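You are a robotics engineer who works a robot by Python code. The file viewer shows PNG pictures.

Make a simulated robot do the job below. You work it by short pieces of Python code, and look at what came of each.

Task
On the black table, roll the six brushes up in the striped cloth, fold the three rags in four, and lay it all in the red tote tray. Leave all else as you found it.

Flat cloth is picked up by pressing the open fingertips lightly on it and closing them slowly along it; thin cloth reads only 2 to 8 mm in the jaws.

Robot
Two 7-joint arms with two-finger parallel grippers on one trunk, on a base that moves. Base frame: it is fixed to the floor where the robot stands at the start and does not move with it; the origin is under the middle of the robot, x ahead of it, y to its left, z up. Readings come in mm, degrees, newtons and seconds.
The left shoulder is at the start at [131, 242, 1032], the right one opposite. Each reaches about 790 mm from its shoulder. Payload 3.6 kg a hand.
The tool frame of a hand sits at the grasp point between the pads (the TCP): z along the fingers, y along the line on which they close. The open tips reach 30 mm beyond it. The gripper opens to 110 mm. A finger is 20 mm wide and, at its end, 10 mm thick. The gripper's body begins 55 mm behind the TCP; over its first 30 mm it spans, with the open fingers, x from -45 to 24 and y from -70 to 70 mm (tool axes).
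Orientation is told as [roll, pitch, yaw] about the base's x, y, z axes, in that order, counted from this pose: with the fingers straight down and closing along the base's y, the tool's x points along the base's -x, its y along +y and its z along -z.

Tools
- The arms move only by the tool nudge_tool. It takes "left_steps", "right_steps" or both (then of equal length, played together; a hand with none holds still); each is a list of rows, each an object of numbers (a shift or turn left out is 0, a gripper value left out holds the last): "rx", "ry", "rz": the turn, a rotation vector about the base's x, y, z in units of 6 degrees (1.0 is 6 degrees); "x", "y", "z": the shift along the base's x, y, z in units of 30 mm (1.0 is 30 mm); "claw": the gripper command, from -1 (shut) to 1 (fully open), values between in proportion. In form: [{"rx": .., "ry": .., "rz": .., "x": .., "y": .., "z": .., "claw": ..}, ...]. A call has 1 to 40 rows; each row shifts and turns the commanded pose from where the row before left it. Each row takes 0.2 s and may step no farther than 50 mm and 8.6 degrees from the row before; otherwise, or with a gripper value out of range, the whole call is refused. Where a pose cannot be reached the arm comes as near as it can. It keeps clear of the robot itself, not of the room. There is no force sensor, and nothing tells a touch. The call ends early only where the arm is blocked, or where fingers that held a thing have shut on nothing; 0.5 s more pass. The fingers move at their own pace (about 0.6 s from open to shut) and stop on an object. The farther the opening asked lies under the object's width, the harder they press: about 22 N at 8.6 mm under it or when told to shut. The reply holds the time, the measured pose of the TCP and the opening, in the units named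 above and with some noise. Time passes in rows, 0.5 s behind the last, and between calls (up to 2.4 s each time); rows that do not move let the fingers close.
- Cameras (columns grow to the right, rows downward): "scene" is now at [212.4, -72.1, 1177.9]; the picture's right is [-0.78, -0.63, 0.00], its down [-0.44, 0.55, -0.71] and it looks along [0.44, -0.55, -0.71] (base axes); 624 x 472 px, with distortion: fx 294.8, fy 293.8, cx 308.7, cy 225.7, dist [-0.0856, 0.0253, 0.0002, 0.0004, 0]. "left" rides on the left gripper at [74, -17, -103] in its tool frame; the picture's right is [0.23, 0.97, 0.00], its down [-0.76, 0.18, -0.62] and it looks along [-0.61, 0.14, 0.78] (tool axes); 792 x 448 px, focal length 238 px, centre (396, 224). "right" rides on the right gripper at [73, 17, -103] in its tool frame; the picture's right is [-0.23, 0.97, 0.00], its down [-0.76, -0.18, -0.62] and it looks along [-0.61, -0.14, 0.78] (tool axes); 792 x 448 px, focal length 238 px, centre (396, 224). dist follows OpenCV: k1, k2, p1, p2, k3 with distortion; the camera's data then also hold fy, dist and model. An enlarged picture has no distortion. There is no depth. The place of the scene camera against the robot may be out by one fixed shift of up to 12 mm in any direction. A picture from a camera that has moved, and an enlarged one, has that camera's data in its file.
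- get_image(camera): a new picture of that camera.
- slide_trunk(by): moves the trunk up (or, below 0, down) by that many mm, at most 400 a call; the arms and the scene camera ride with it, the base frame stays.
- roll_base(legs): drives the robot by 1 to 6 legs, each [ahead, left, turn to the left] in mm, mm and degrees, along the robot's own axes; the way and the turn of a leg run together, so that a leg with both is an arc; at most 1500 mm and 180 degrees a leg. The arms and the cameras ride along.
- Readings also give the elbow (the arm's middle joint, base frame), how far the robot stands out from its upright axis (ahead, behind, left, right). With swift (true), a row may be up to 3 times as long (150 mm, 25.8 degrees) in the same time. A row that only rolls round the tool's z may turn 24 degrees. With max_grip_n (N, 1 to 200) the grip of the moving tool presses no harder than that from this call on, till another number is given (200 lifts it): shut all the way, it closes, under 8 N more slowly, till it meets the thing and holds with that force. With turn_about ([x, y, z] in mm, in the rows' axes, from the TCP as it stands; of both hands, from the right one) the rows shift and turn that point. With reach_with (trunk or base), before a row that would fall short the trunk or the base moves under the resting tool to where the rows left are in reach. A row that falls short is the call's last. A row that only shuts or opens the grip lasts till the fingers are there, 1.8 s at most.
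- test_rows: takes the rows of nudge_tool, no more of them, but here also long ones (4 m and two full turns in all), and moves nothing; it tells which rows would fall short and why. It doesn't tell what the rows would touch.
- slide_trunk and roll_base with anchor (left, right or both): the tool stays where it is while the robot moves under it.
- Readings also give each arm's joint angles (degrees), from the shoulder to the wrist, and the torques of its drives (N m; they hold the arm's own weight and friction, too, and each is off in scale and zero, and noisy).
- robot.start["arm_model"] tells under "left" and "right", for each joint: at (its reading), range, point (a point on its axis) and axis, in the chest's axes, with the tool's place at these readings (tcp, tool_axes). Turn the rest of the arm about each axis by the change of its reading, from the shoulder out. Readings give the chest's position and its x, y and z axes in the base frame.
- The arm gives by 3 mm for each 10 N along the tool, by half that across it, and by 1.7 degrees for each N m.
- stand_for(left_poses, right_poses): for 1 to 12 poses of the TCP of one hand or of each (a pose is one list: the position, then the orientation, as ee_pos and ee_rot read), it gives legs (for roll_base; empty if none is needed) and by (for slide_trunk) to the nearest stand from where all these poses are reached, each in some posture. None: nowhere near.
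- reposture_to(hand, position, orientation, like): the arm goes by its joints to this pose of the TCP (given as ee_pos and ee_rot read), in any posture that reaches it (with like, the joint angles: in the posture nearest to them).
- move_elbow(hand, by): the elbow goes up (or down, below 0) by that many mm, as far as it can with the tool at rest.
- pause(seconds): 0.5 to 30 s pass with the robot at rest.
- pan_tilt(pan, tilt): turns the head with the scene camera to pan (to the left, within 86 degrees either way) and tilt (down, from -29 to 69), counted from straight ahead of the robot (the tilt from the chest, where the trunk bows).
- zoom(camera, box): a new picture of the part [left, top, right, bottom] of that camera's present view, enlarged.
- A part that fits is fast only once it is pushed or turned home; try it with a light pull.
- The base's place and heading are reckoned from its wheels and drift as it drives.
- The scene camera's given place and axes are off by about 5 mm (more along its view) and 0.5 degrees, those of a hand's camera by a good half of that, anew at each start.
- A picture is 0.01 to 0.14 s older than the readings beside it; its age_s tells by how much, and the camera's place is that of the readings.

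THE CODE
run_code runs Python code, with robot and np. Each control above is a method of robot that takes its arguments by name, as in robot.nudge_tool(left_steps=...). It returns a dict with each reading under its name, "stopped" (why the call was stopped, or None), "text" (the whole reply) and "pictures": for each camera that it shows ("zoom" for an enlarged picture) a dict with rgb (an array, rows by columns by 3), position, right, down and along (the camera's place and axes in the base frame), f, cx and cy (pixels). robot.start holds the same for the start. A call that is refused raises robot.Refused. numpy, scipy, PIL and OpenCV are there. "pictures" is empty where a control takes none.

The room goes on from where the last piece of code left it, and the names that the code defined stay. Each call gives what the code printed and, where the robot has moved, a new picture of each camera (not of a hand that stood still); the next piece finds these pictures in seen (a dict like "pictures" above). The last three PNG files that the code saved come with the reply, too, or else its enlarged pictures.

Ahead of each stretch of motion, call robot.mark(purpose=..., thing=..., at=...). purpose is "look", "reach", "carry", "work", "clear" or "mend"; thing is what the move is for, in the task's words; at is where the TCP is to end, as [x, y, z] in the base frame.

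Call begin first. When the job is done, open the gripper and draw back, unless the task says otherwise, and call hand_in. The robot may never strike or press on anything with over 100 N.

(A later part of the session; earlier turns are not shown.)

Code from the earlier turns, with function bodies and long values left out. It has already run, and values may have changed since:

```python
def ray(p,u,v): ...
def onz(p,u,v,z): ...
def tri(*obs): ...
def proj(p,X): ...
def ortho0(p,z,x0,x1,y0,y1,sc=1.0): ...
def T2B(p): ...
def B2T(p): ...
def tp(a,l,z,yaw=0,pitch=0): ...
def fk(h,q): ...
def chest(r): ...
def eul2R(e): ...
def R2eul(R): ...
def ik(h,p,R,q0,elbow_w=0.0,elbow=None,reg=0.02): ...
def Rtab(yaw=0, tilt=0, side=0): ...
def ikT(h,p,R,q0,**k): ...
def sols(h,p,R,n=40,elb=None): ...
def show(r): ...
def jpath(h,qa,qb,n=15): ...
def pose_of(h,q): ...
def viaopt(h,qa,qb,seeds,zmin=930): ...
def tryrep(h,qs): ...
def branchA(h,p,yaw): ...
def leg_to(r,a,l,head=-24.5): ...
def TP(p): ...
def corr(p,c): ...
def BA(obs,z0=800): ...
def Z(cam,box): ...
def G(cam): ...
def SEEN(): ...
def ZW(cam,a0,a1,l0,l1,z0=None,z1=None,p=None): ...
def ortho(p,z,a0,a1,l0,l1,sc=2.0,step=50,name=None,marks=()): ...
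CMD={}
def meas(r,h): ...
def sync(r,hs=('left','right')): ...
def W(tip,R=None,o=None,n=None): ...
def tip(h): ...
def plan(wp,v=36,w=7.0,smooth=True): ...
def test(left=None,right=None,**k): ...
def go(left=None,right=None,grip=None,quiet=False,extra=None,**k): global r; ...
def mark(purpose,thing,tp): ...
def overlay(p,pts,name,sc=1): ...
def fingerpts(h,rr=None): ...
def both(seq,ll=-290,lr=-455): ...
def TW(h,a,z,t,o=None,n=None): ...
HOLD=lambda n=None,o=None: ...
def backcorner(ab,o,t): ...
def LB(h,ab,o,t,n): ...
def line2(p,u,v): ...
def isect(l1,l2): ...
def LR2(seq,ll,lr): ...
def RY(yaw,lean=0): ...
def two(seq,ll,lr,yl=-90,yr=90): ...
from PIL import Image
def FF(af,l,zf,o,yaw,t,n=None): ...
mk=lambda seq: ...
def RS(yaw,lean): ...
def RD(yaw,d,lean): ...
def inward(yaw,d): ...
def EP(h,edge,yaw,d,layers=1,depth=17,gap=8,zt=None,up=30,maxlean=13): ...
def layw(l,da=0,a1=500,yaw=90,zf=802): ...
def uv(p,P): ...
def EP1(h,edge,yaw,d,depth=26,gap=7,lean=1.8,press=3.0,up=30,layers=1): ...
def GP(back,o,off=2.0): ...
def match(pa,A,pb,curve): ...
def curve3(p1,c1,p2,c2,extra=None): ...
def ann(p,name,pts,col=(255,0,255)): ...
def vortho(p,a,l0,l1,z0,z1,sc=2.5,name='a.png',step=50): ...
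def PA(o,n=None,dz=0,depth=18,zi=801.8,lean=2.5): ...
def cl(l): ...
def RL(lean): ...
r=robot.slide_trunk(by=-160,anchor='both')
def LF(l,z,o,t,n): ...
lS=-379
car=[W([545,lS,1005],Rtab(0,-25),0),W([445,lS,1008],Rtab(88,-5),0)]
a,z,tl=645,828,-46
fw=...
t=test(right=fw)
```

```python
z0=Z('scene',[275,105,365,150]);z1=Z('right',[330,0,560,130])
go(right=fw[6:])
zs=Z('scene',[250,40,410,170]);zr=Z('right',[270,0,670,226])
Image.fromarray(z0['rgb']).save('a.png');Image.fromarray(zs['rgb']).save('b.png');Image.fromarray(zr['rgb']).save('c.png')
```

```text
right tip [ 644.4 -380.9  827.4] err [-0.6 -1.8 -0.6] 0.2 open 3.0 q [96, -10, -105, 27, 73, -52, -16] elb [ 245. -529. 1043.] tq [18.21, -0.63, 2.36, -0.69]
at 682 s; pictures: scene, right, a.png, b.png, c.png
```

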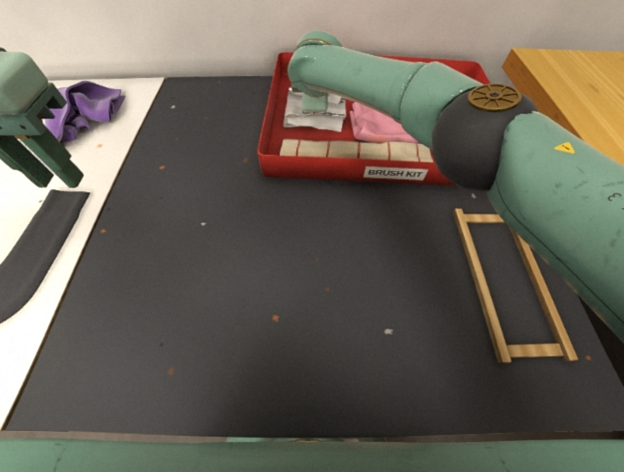

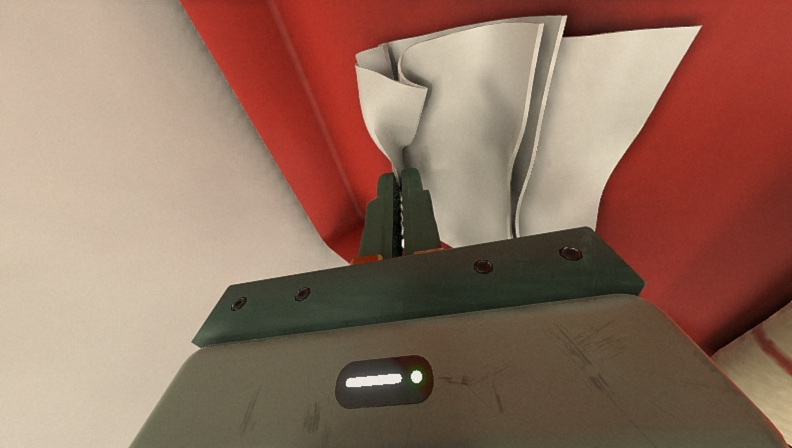

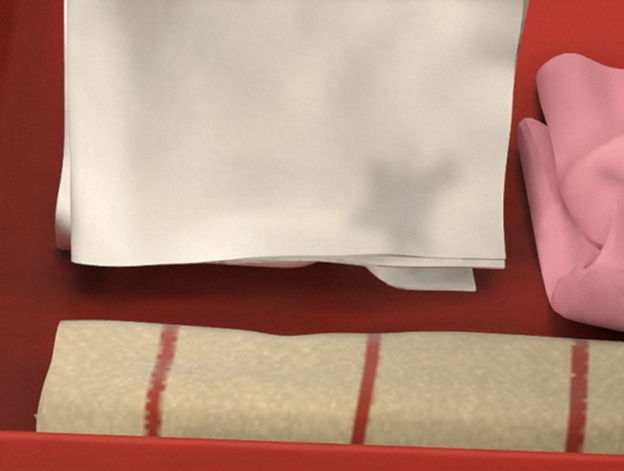

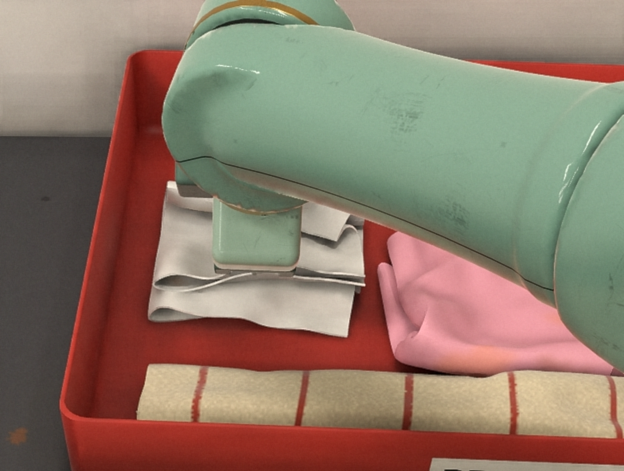

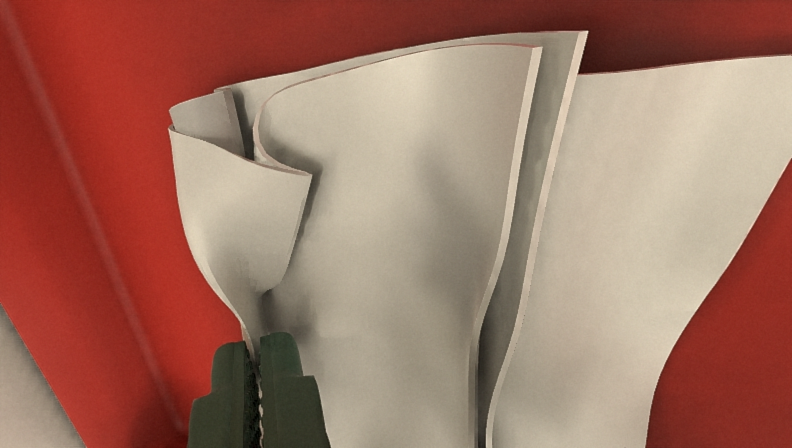

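```python
r0=G('right');z2=Z('scene',[275,95,365,145]);Image.fromarray(z2['rgb']).save('a.png')
print('bottom',tri((zs,347,336),(r0,700,26)),'top1',tri((zs,364,287),(r0,566,15)),'top2',tri((zs,365,277),(r0,543,23)),'wing',tri((zs,336,241),(r0,428,89)))
```

```text
bottom (array([ 540.1, -436. ,  801.8]), [0.6, 0.6]) top1 (array([ 565.1, -446.3,  818.4]), [0.3, 0.3]) top2 (array([ 568.8, -446.5,  822.8]), [0.5, 0.5]) wing (array([ 620.8, -431.6,  812.1]), [1.2, 1.2])
at 682 s; pictures: a.png
```

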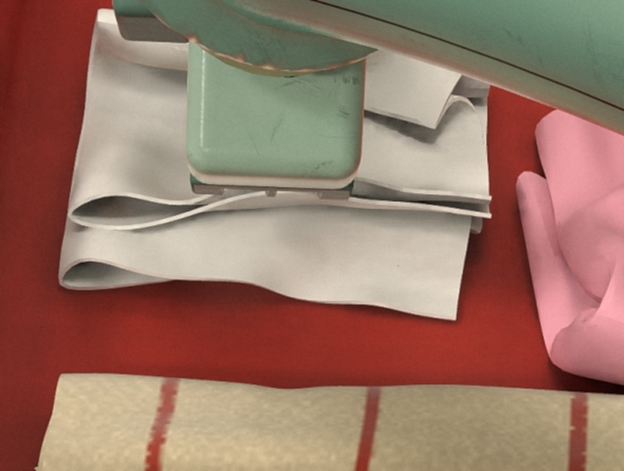

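```python
def NF(an,l,zn,o,yaw,t,n=None):
    s,c=np.sin(np.radians(t)),np.cos(np.radians(t))
    return W([an+o/2*c,l,zn-o/2*s],Rtab(yaw,t),o,n)
CMD['right'][2]=3.0
wr=[NF(645,lS,827,16,88,-47,2),NF(660,lS,830,16,88,-51,2),NF(662,lS,850,16,88,-51,2),W([620,-400,900],Rtab(88,-40),16,3),W([540,-420,930],Rtab(88,-22),16,3)]
t=test(right=wr)
if 'every row' in t:
    mark('clear','white rag',wr[-1]['tip'])
    go(right=wr)
    zs=Z('scene',[250,40,410,170]);zr=Z('right',[150,20,550,246])
```

```text
12 rows: every row is in reach
right tip [ 538.6 -420.5  929.4] err [-1.4 -0.5 -0.6] 0.1 open 16.3 q [89, 2, -52, 62, 82, -121, -3] elb [ 254. -603. 1033.] tq [17.28, -0.39, 3.94, 3.81]
at 686 s; pictures: scene, right, 1147_zoom.png, 1148_zoom.png
```

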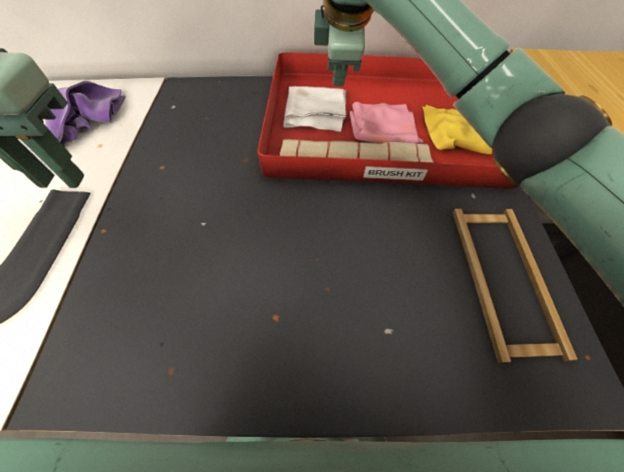

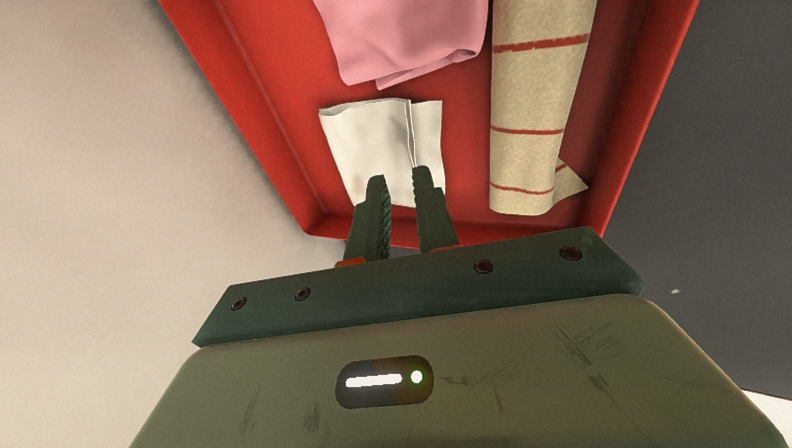

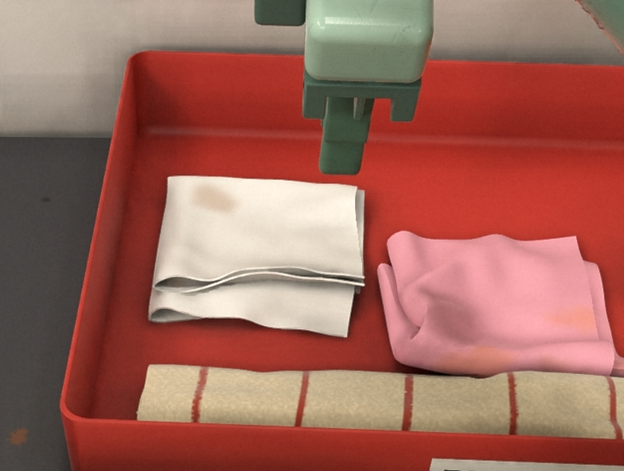

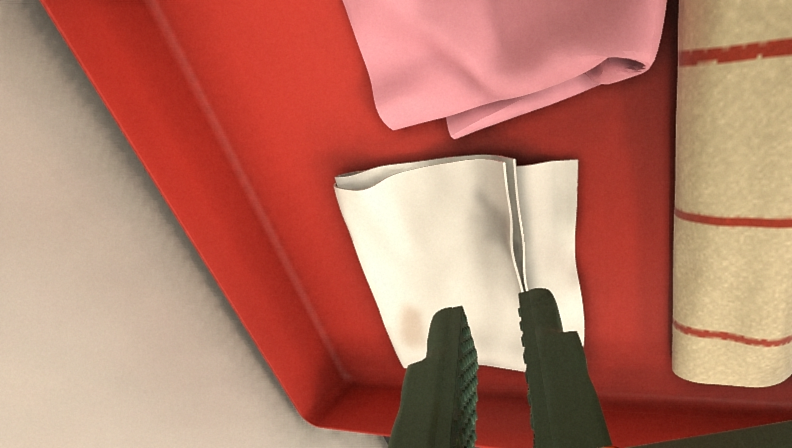

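```python
print('bottom',tri((zs,347,336),(zr,579,159)),'top1',tri((zs,363,286),(zr,515,158)),'top2',tri((zs,363,279),(zr,505,162)),'fold',tri((zs,357,186),(zr,335,186)),tri((zs,364,190),(zr,335,177)))
z1=Z('right',[305,80,455,165]);z2=Z('scene',[278,78,358,138]);z3=Z('left',[110,240,260,325])
```

```text
bottom (array([ 538.6, -435.7,  803.7]), [0.6, 0.6]) top1 (array([ 563.7, -445.4,  820.7]), [0.4, 0.4]) top2 (array([ 568.1, -445.2,  822.6]), [0.6, 0.6]) fold (array([ 679. , -448.9,  813.4]), [0.3, 0.3]) (array([ 677.3, -453.5,  811.9]), [0.7, 0.7])
at 686 s; pictures: 1150_zoom.png, 1151_zoom.png, 1152_zoom.png
```

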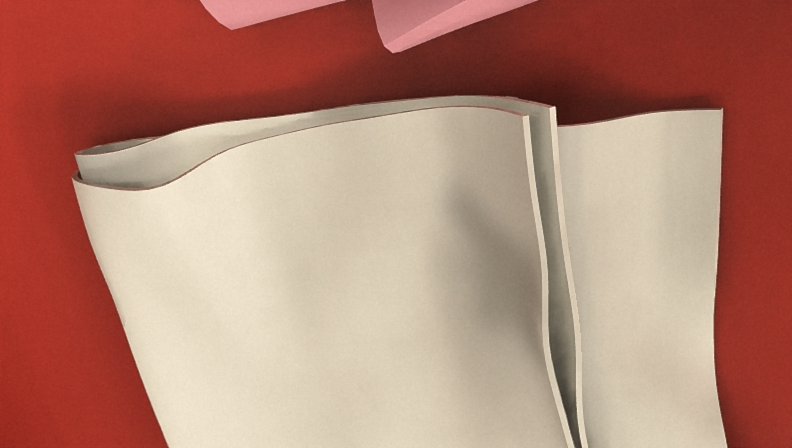

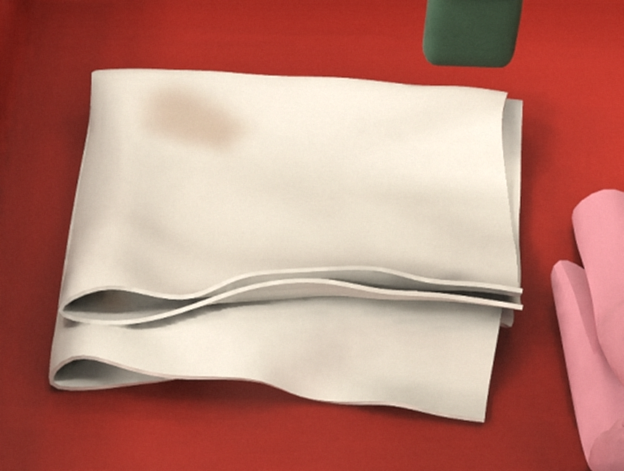

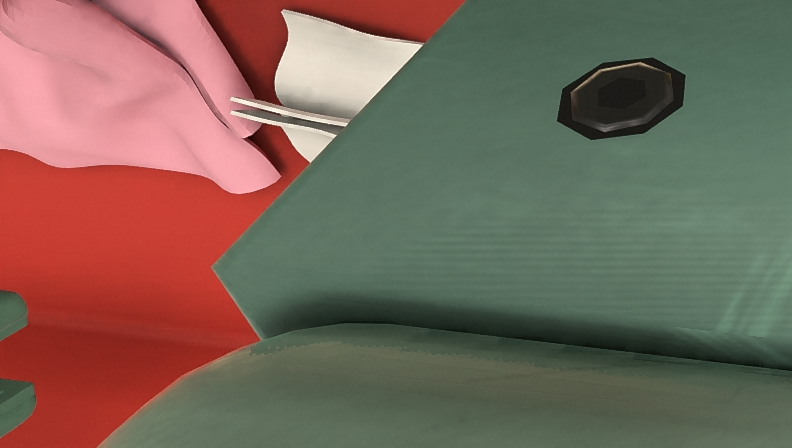

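```python
z1=Z('scene',[310,105,360,140]);z2=Z('right',[385,85,465,135]);z3=Z('left',[140,232,210,275])
```

```text
at 686 s; pictures: 1153_zoom.png, 1154_zoom.png, 1155_zoom.png
```

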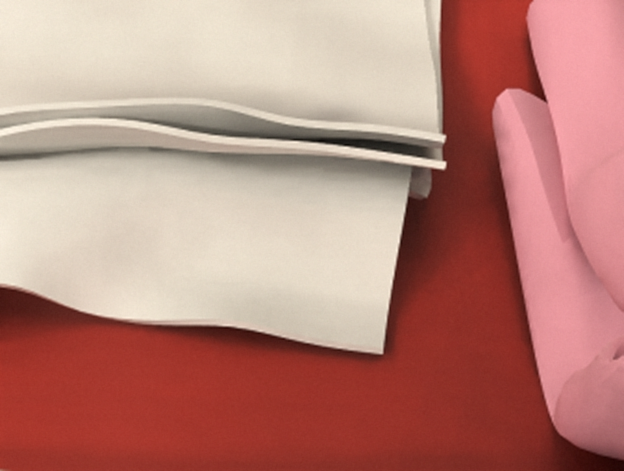

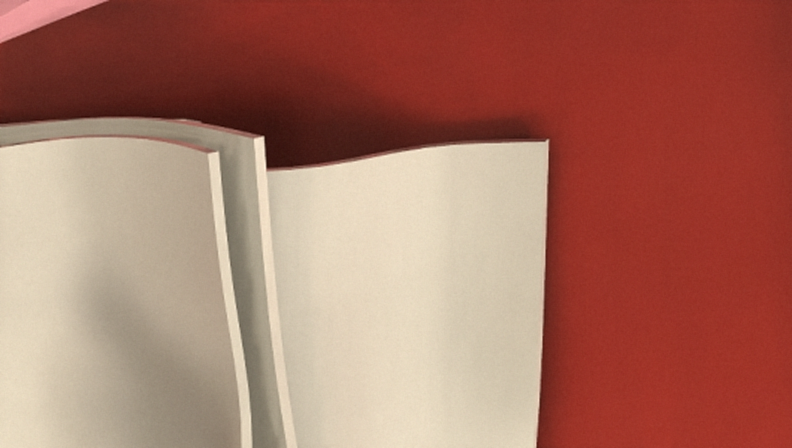

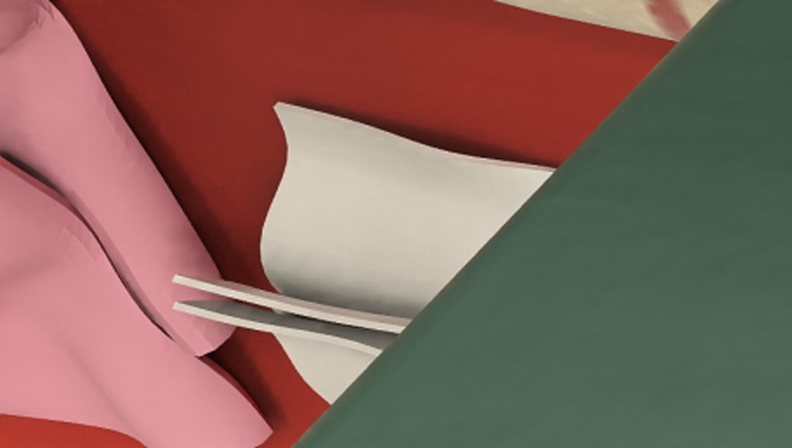

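```python
wr=[W([450,-385,900],Rtab(88,-8),26),W([412,-379,868],Rtab(88,0),26,3)]
t=test(right=wr)
if 'every row' in t:
    mark('mend','red tote tray',[412,-379,838])
    go(right=wr)
    zr=G('right');ortho(zr,851,370,520,-520,-270,3.5,step=25,name='a.png',marks=[p for p in fingerpts('right')])
```

```text
6 rows: every row is in reach
right tip [ 410.8 -380.4  866.7] err [-1.1 -1.2 -1.3] 0.2 open 26.2 q [86, 3, -62, 72, 117, -139, 25] elb [ 249. -607. 1010.] tq [16.69, -1.35, 4.54, 2.64]
at 688 s; pictures: scene, right, a.png
```

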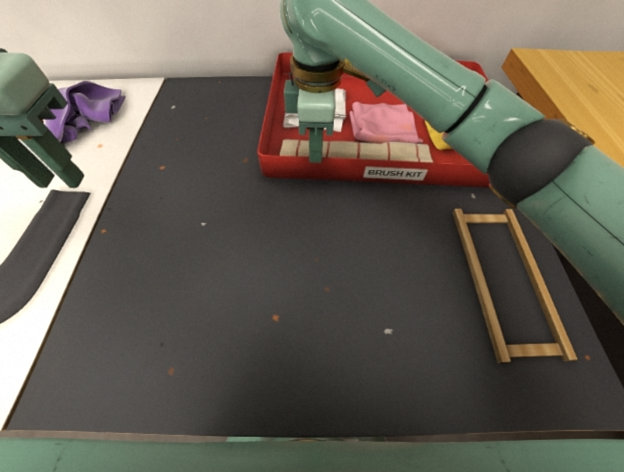

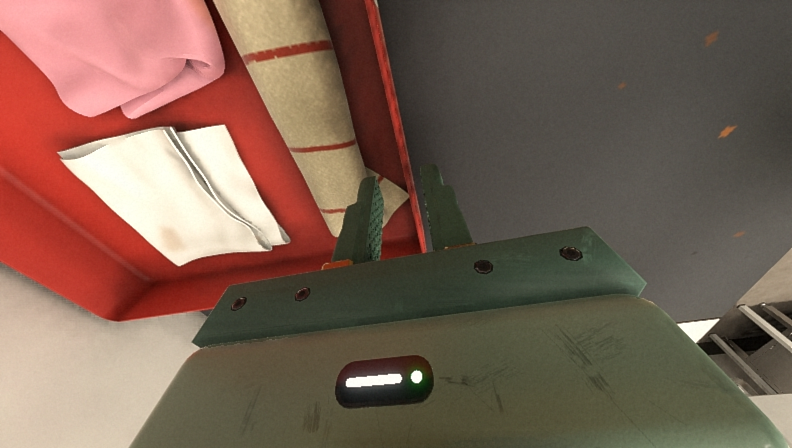

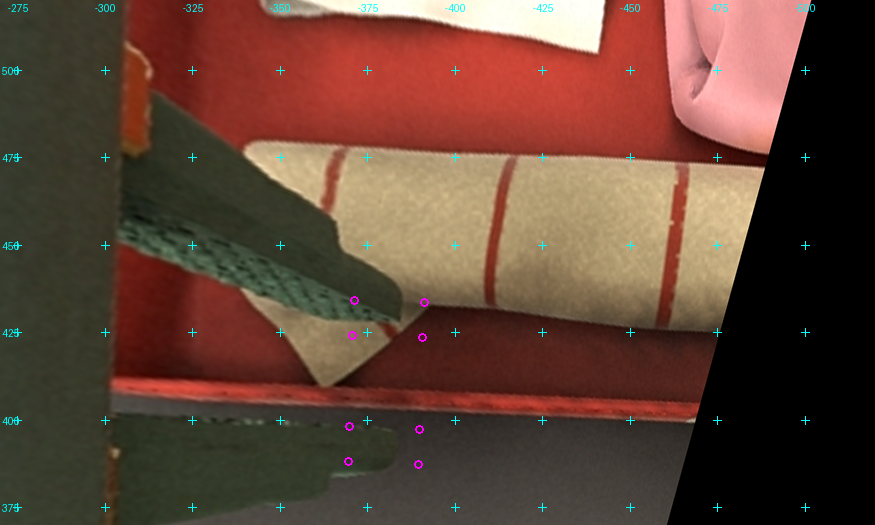

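```python
mark('mend','red tote tray',[371,-379,841])
r=robot.move_elbow(hand='right',by=110);sync(r,['right']);show(r)
wr=[W([407,-379,858],Rtab(88,0),20,1),W([407,-379,841],Rtab(88,0),20,2),W([371.5,-379,841],Rtab(89,0),20,6),W([377,-379,842],Rtab(89,0),20,1),W([377,-379,870],Rtab(89,0),20,2),W([480,-385,890],Rtab(89,-12),32,4)]
t=test(right=wr)
if 'every row' in t:
    go(right=wr,smooth=False)
    zt3=Z('scene',[250,45,550,200]);ortho(zt3,851,350,800,-810,-250,1.8,name='a.png');zr=Z('right',[200,20,560,226]);Image.fromarray(zr['rgb']).save('b.png')
```

```text
t 689.4 stopped None
  left T [ 250.6  -90.3 1004.1] tip [250.5 -90.3 974.1] eul [ 0.1  0.2 -0.2] open 26.6 q [116, 66, -83, 127, 150, -127, 107] elb [  94.  144. 1130.]
  right T [ 411.  -379.3  897.7] tip [ 411.1 -379.4  867.7] eul [-0.2  0.1 88. ] open 26.2 q [108, 7, -98, 72, 128, -102, 8] elb [ 260. -626. 1113.]
  base [-161.4 -371.4] -24.6 chest [ -71.2 -372.3 1098.2]
16 rows: every row is in reach
right tip [ 479.3 -385.5  889.3] err [-0.4 -0.4 -0.6] 0.5 open 32.3 q [108, 6, -95, 64, 116, -99, 1] elb [ 261. -615. 1114.] tq [17.58, 0.73, 4.8, -0.19]
at 693 s; pictures: scene, right, a.png, b.png
```

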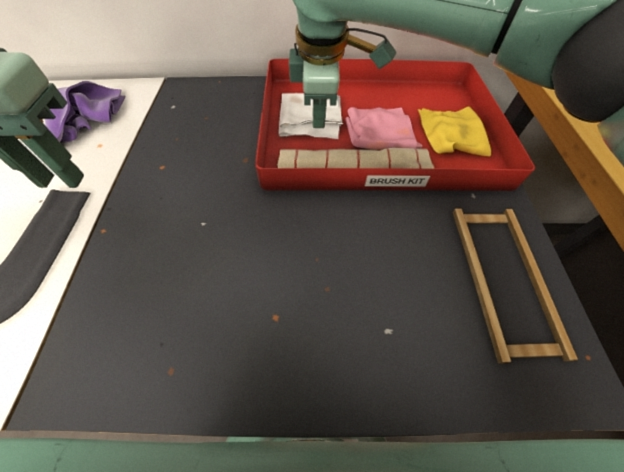

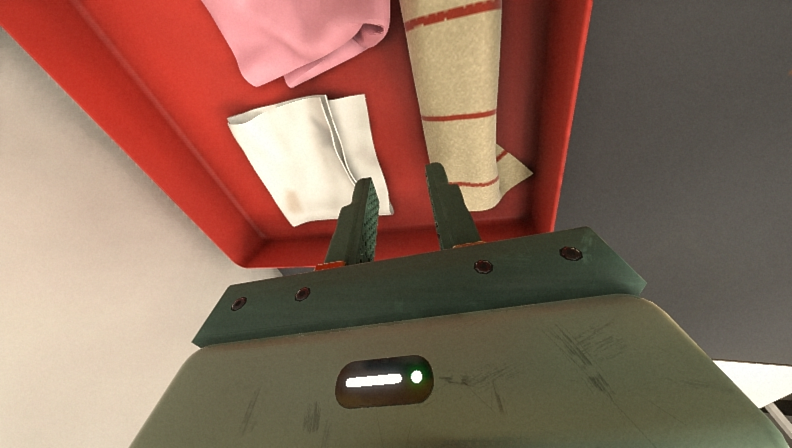

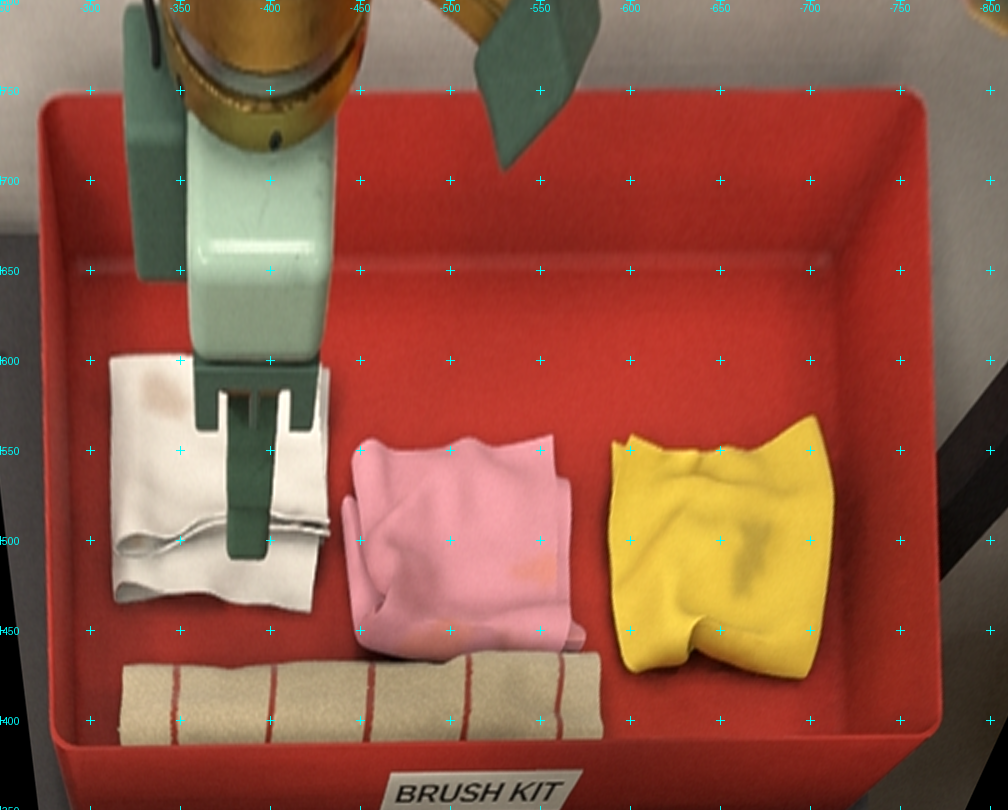

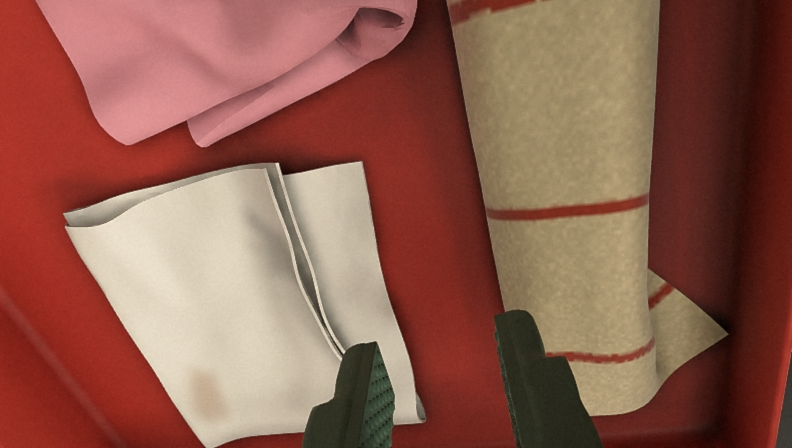

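```python
zs=Z('scene',[272,85,352,145]);zr=Z('right',[290,80,410,200])
```

```text
at 693 s; pictures: 1166_zoom.png, 1167_zoom.png
```

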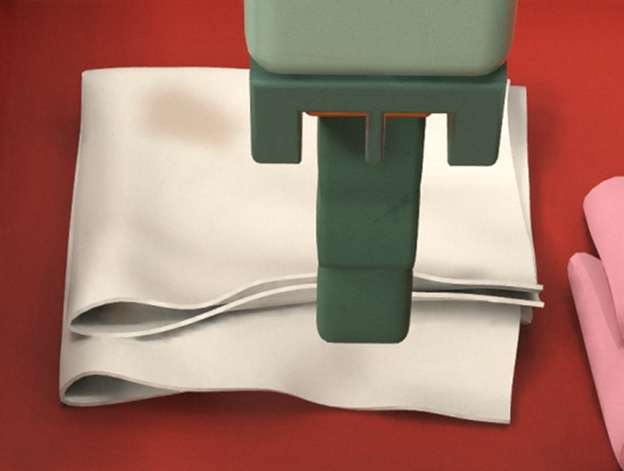

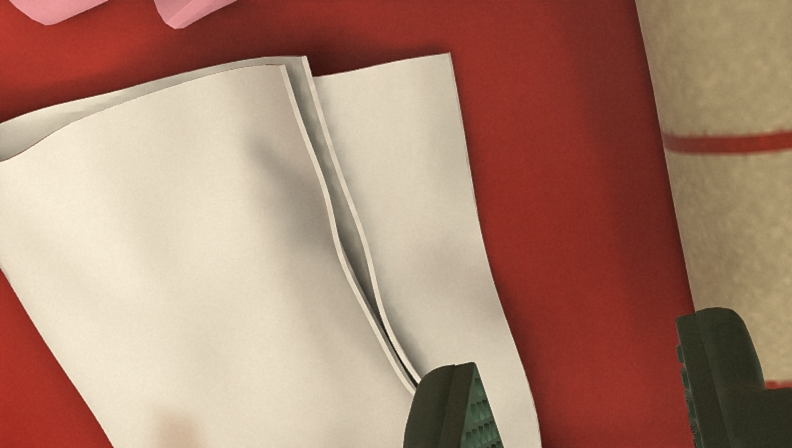

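```python
print('L3');curve3(zs,[(542,304),(480,298),(425,294),(310,284),(270,291),(230,306),(200,316)],zr,[(305,57),(318,105),(338,170),(367,248),(381,305),(395,345),(420,380),(445,415)])
print('L4');curve3(zs,[(541,288),(480,285),(425,277),(310,275),(270,282),(230,298)],zr,[(284,66),(300,115),(327,185),(338,248),(365,305),(388,355),(412,388),(440,425)])
print('L2');curve3(zs,[(510,421),(440,412),(360,410),(290,393),(230,392)],zr,[(451,54),(463,130),(476,210),(492,280),(520,360),(541,440)])
```

```text
L3
(542, 304) (array([ 541.9, -437.1,  821.2]), [0.6, 0.6]) 
(480, 298) (array([ 544.7, -421.1,  820.4]), [0.2, 0.2]) 
(425, 294) (array([ 545.1, -405.9,  821.3]), [0.0, 0.0]) 
(310, 284) (array([ 547.5, -374.4,  822.4]), [0.0, 0.0]) 
(270, 291) (array([ 548.6, -363.4,  819.2]), [0.0, 0.0]) 
(230, 306) (array([ 549.8, -352.3,  813.1]), [0.1, 0.1]) 
(200, 316) (array([ 549.7, -343.9,  809.8]), [0.1, 0.1]) 
L4
(541, 288) (array([ 546.5, -436.8,  823. ]), [0.8, 0.8]) 
(480, 285) (array([ 548.6, -421. ,  821.7]), [0.0, 0.0]) 
(425, 277) (array([ 548.9, -405.7,  824.1]), [0.2, 0.2]) 
(310, 275) (array([ 551.4, -374.5,  822.3]), [0.1, 0.1]) 
(270, 282) (array([ 552.3, -363.4,  819.3]), [0.0, 0.0]) 
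(230, 298) (array([ 554.2, -352.2,  812.3]), [0.1, 0.1]) 
L2
(510, 421) (array([ 516.4, -428.5,  803. ]), [1.0, 1.0]) 
(440, 412) (array([ 519.8, -410.4,  802.5]), [0.0, 0.0]) 
(360, 410) (array([ 524.2, -388.5,  799.2]), [0.0, 0.0]) 
(290, 393) (array([ 522.6, -369.2,  806.2]), [0.0, 0.0]) 
(230, 392) (array([ 521.6, -352.7,  807.2]), [0.1, 0.1])
at 693 s; pictures: none, as the robot has not moved
```

```python
lS=-370
app=[NF(539,lS,845,28,90,-15),NF(540,lS,813,28,90,-15,3)]
clo=[NF(540+27*(1-o/28)-0*o,lS,813+0.5*(1-o/28),o,90,-15,1) for o in (24,20,16,12,8,4,0)]+[NF(567,lS,813.5,0,90,-15,1),NF(565,lS,826,0,90,-15,2)]
t=test(right=app+clo)
if 'every row' in t:
    mark('mend','white rag',clo[-2]['tip'])
    go(right=app);z1=Z('right',[290,90,510,240])
```

```text
16 rows: right hand would fall short: row 7, 10, 12 (row 7: the arm is stretched; short by 4.0 mm and 0.0 degrees; the last pose is in reach with the trunk moved by -150.0 mm; with reach_with the robot looks for a place from which the rows are in reach)
at 693 s; pictures: scene
```

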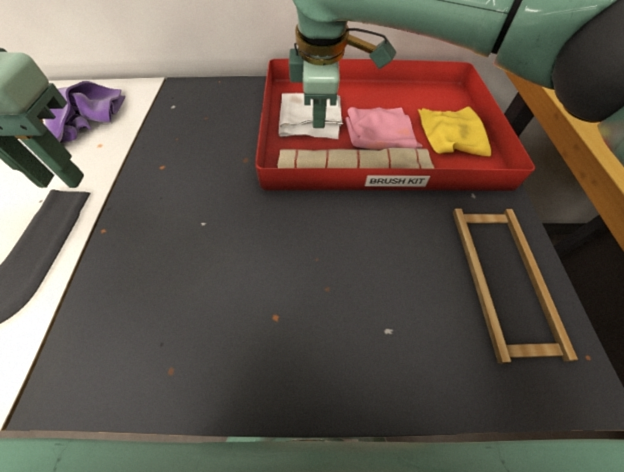

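```python
def NFs(an,l,zn,o,yaw,t,sd,n=None):
    R=Rtab(yaw,t,sd);y=R[:,1]*np.sign(R[0,1]);return W(np.array([an,l,zn])+o/2*y,R,o,n)
tl,sd=-19,6;lS=-371
app=[NFs(539,lS,845,26,90,tl,sd),NFs(541,lS,814,26,90,tl,sd,3)]
clo=[NFs(541+25*(1-o/26),lS,814,o,90,tl,sd,1) for o in (22,18,14,10,6,3,0)]+[NFs(566,lS,814,0,90,tl,sd,1),NFs(563,lS,828,0,90,tl,sd,2)]
t=test(right=app+clo)
if 'every row' in t:
    mark('mend','white rag',clo[-2]['tip'])
    go(right=app);z1=Z('right',[290,90,510,240])
```

```text
16 rows: every row is in reach
right tip [ 552.8 -371.3  817.6] err [-0.4  0.3 -0.5] 0.4 open 26.2 q [98, -3, -94, 41, 101, -78, -20] elb [ 255. -570. 1060.] tq [18.0, 0.08, 3.44, 0.58]
at 695 s; pictures: scene, right, 1172_zoom.png
```

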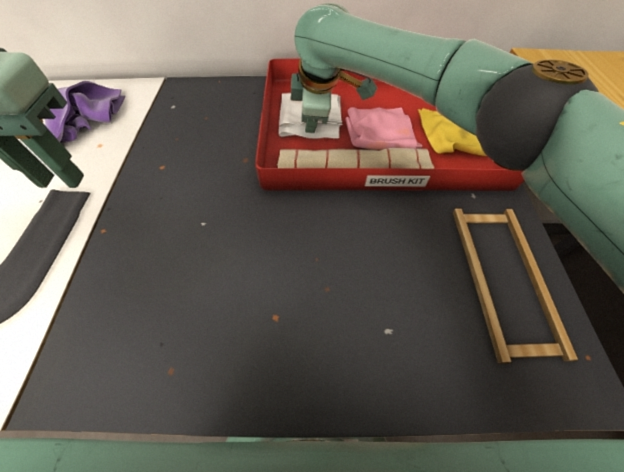

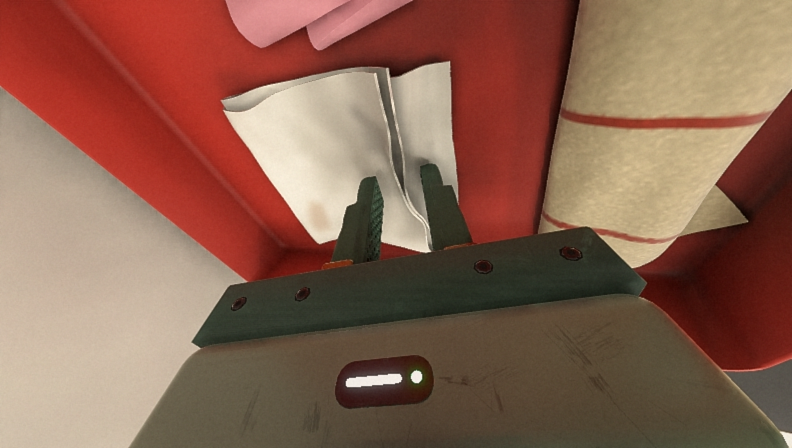

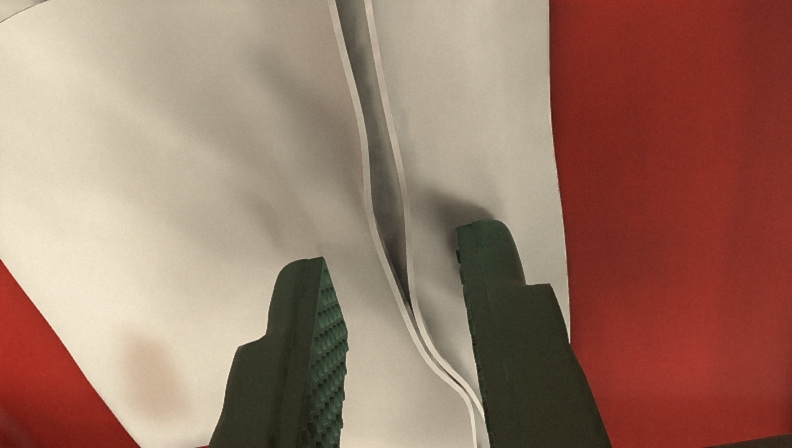

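```python
clo=[NFs(541+22*(1-o/26),lS,814.7,o,90,tl,sd,1) for o in (22,18,14,10,6,3,0)]+[NFs(563,lS,814.7,0,90,tl,sd,1),NFs(560,lS,835,0,90,tl,sd,2)]
go(right=clo,smooth=False);z1=Z('right',[290,90,510,240])
```

```text
right tip [ 559.4 -371.5  834.2] err [-0.4 -0.6 -0.7] 0.3 open 3.0 q [99, -4, -92, 38, 102, -80, -22] elb [ 255. -565. 1067.] tq [18.56, 0.07, 3.4, 0.61]
at 697 s; pictures: scene, right, 1175_zoom.png
```

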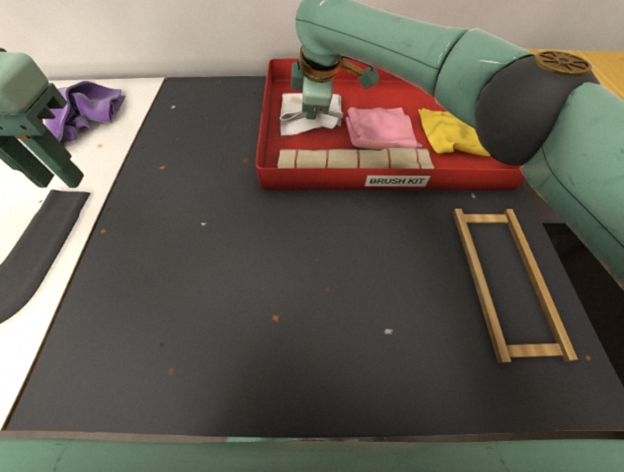

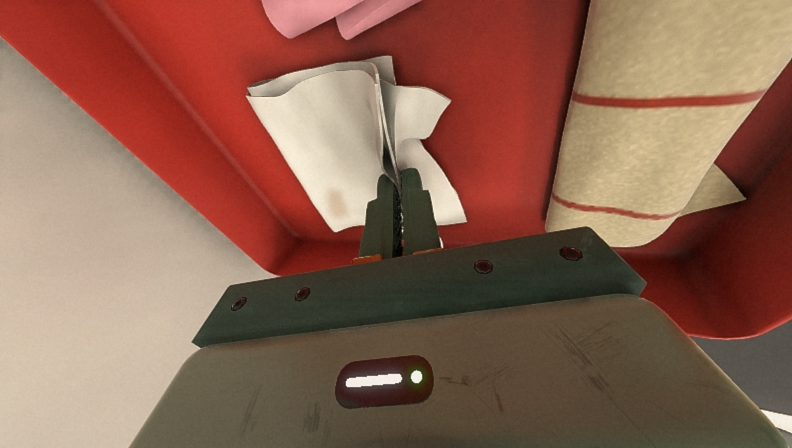

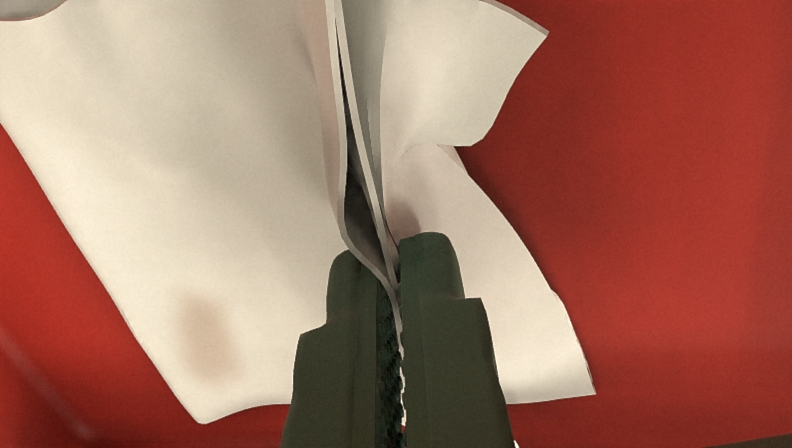

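```python
lS=-372
up=[W([545,lS,880],Rtab(90,-18,3),0,2),W([520,lS,960],Rtab(90,-18),0,3),W([470,lS,1050],Rtab(90,-16),0,4),W([405,lS,1108],Rtab(90,-8),0,4)]
t=test(right=up)
if 'every row' in t:
    mark('mend','white rag',up[-1]['tip'])
    go(right=up[:1]);z0=Z('scene',[265,70,365,150])
```

```text
13 rows: every row is in reach
right tip [ 544.6 -372.6  879.6] err [-0.3 -0.6 -0.4] 0.3 open 3.0 q [104, -2, -91, 45, 106, -89, -15] elb [ 258. -574. 1093.] tq [18.46, 0.14, 4.04, 0.16]
at 698 s; pictures: scene, right, 1179_zoom.png
```

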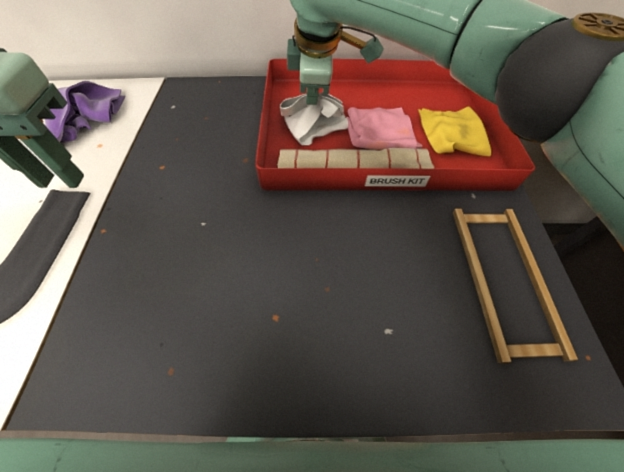

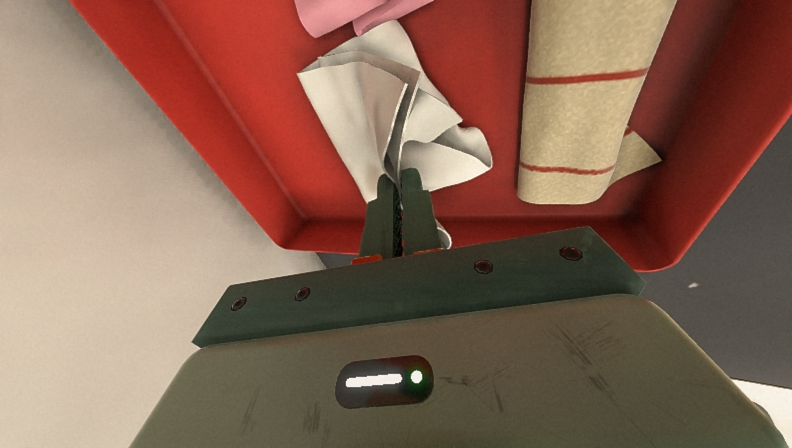

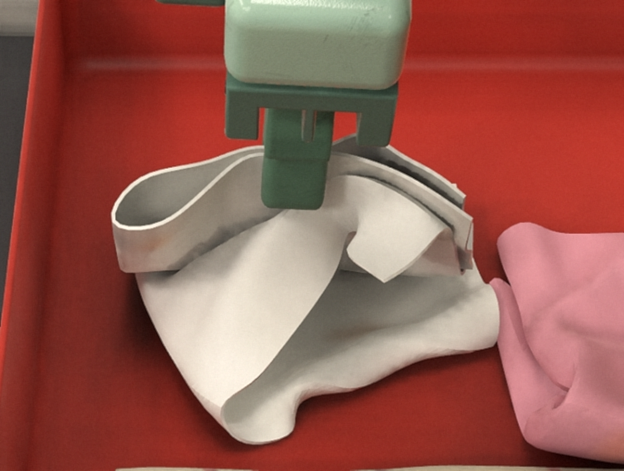

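```python
lS=-371
mark('mend','white rag',[560,lS,818])
go(right=[NFs(558,lS,838,0,90,tl,sd,2),NFs(560,lS,818,0,90,tl,sd,2)])
CMD['right'][2]=3.0
go(right=[NFs(553,lS,815.5,10,90,tl,sd,1),NFs(543,lS,814,20,90,tl,sd,2),HOLD(1,20)],smooth=False)
z1=Z('right',[290,60,530,240]);z0=Z('scene',[265,70,365,150])
```

```text
right tip [ 558.9 -370.8  819.7] err [-1.   0.2  1.8] 0.3 open 3.0 q [97, -5, -90, 36, 99, -79, -23] elb [ 254. -559. 1056.] tq [16.04, 0.17, 2.56, 0.71]
right tip [ 552.8 -371.7  816.8] err [ 0.5 -0.3 -0.3] 0.4 open 20.1 q [98, -2, -94, 41, 101, -78, -20] elb [ 256. -571. 1060.] tq [18.34, -0.1, 3.53, 0.25]
at 701 s; pictures: scene, right, 1183_zoom.png, 1184_zoom.png
```

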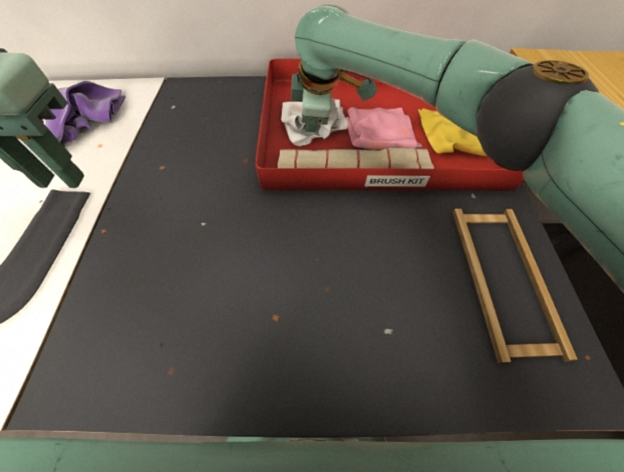

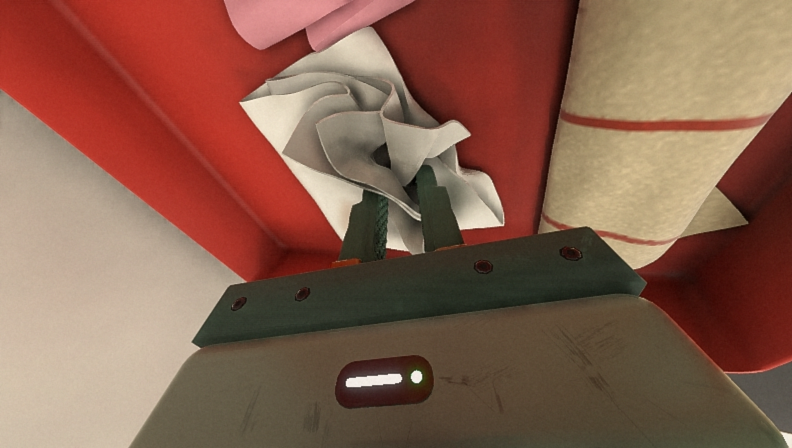

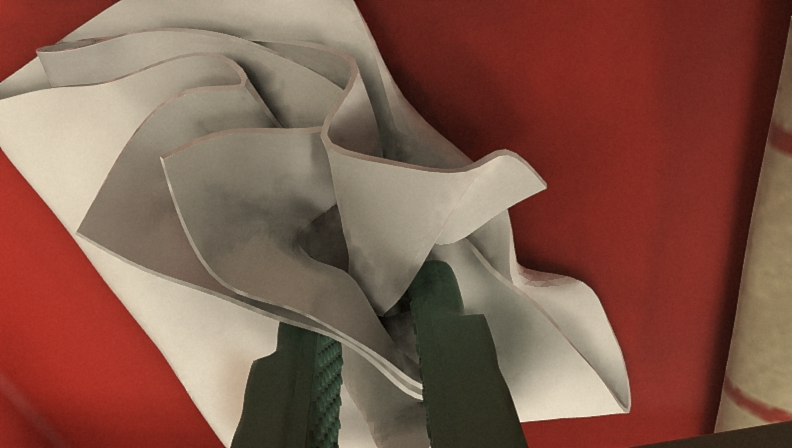

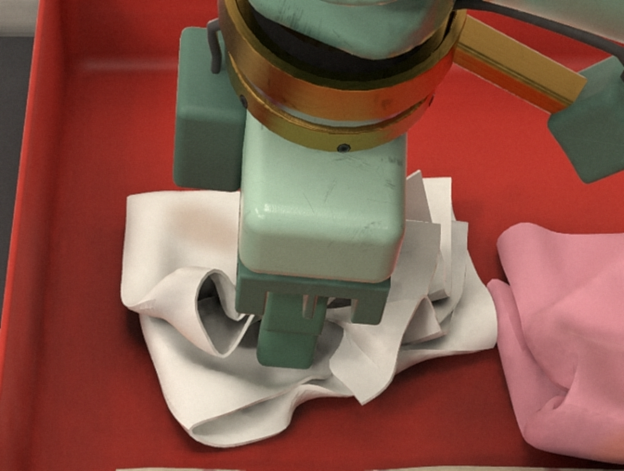

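```python
go(right=[NFs(542,lS+3,824,20,90,tl,sd,2)],smooth=False)
z1=Z('right',[330,120,490,240]);z0=Z('scene',[285,100,345,145])
```

```text
right tip [ 551.5 -369.   826.7] err [ 0.2 -0.6 -0.4] 0.4 open 20.1 q [99, -2, -93, 42, 102, -79, -19] elb [ 256. -571. 1065.] tq [18.55, -0.57, 3.8, 0.08]
at 701 s; pictures: scene, right, 1187_zoom.png, 1188_zoom.png
```

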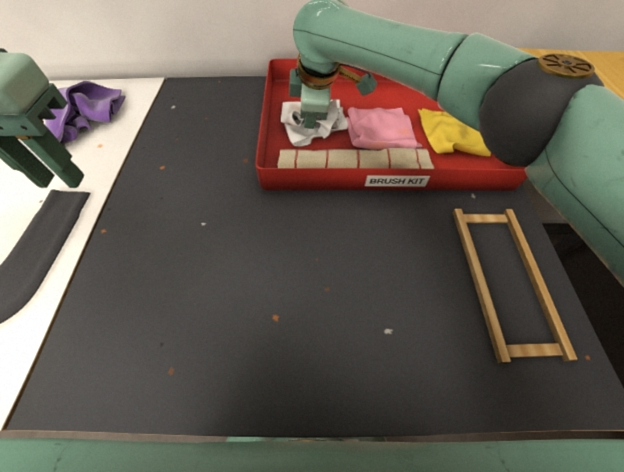

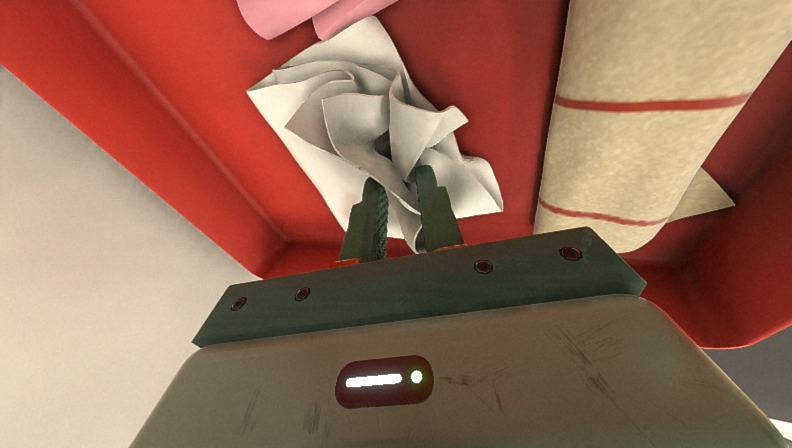

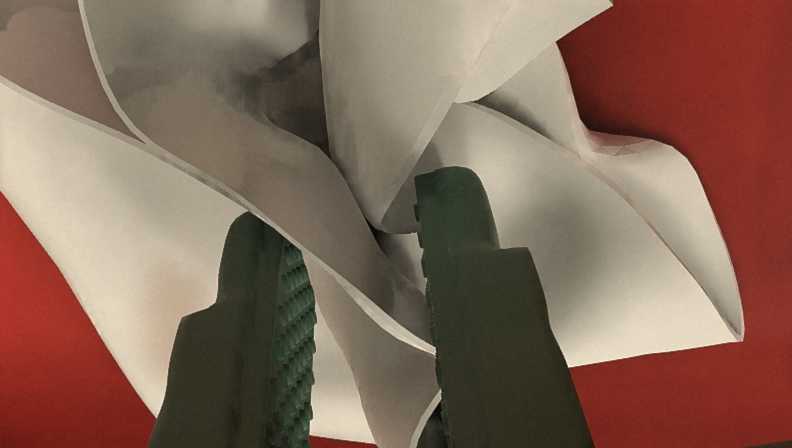

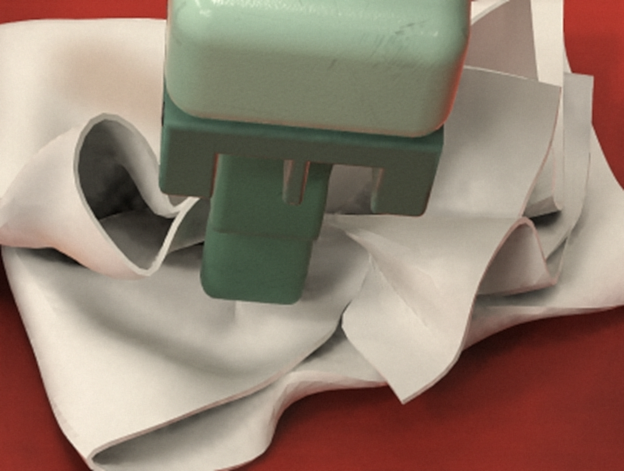

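```python
p,R=meas(r,'right');tp=p+R[:,2]*30
X,e=tri((z0,328,215),(z1,385,230));print('ridge',X,e,R.T@(X-tp))
X,e=tri((z0,205,200),(z1,440,390));print('edge left',X,e,R.T@(X-tp))
r0=G('right')
X,e=tri((z0,560,88),(r0,323,98));print('L3 corner',X,e,R.T@(X-tp))
X,e=tri((z0,403,402),(r0,467,120));print('L2 corner',X,e,R.T@(X-tp))
for u,v in [(250,212),(300,248),(350,295),(400,332),(436,352)]:
    o,d=ray(z1,u,v);print((u,v),[np.round(R.T@(o+d*s-tp),1).tolist() for s in (125,135,145,155)])
```

```text
ridge [ 539.8 -381.8  834.4] [4.2, 4.2] [ 12.    8.2 -12.2]
edge left [ 533.1 -357.6  843.9] [4.9, 4.9] [-13.   12.3 -21. ]
L3 corner [ 569.8 -430.7  838.7] [0.9, 0.9] [ 60.2 -23.3 -11.4]
L2 corner [ 510.3 -398.7  809.1] [1.2, 1.2] [31.5 43.6  0.5]
(250, 212) [[21.5, -11.4, -23.6], [17.3, -13.4, -14.7], [13.1, -15.4, -5.9], [9.0, -17.5, 3.0]]
(300, 248) [[15.5, -5.8, -25.4], [10.9, -7.4, -16.7], [6.2, -9.0, -8.0], [1.5, -10.6, 0.7]]
(350, 295) [[8.4, -0.4, -28.7], [3.2, -1.5, -20.2], [-2.0, -2.7, -11.8], [-7.3, -3.8, -3.3]]
(400, 332) [[2.8, 5.4, -31.7], [-2.9, 4.8, -23.5], [-8.6, 4.1, -15.3], [-14.3, 3.4, -7.1]]
(436, 352) [[-0.4, 9.8, -33.7], [-6.3, 9.5, -25.7], [-12.2, 9.2, -17.6], [-18.1, 8.9, -9.6]]
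at 701 s; pictures: none, as the robot has not moved
```

```python
lS=-361
go(right=[NFs(542,lS,823,20,90,tl,sd,1),NFs(544,lS,824,12,90,tl,sd,1),NFs(546,lS,825,5,90,tl,sd,1),NFs(547,lS,825,0,90,tl,sd,1),HOLD(1,0)],smooth=False)
if r['right_opening']>1:
    go(right=[W([540,-364,885],Rtab(90,-18,3),0,3)])
z1=Z('right',[290,60,530,240]);z0=Z('scene',[265,70,365,150])
```

```text
right tip [ 546.9 -360.9  824.8] err [ 0.1  0.1 -0.1] 0.4 open 3.0 q [98, -3, -94, 42, 101, -79, -18] elb [ 255. -567. 1064.] tq [17.63, 0.02, 3.63, 0.4]
right tip [ 539.9 -364.3  885.1] err [ 0.  -0.2  0.1] 0.2 open 3.0 q [104, -3, -91, 45, 106, -90, -13] elb [ 257. -570. 1097.] tq [18.26, 0.12, 4.04, -0.07]
at 704 s; pictures: scene, right, 1193_zoom.png, 1194_zoom.png
```

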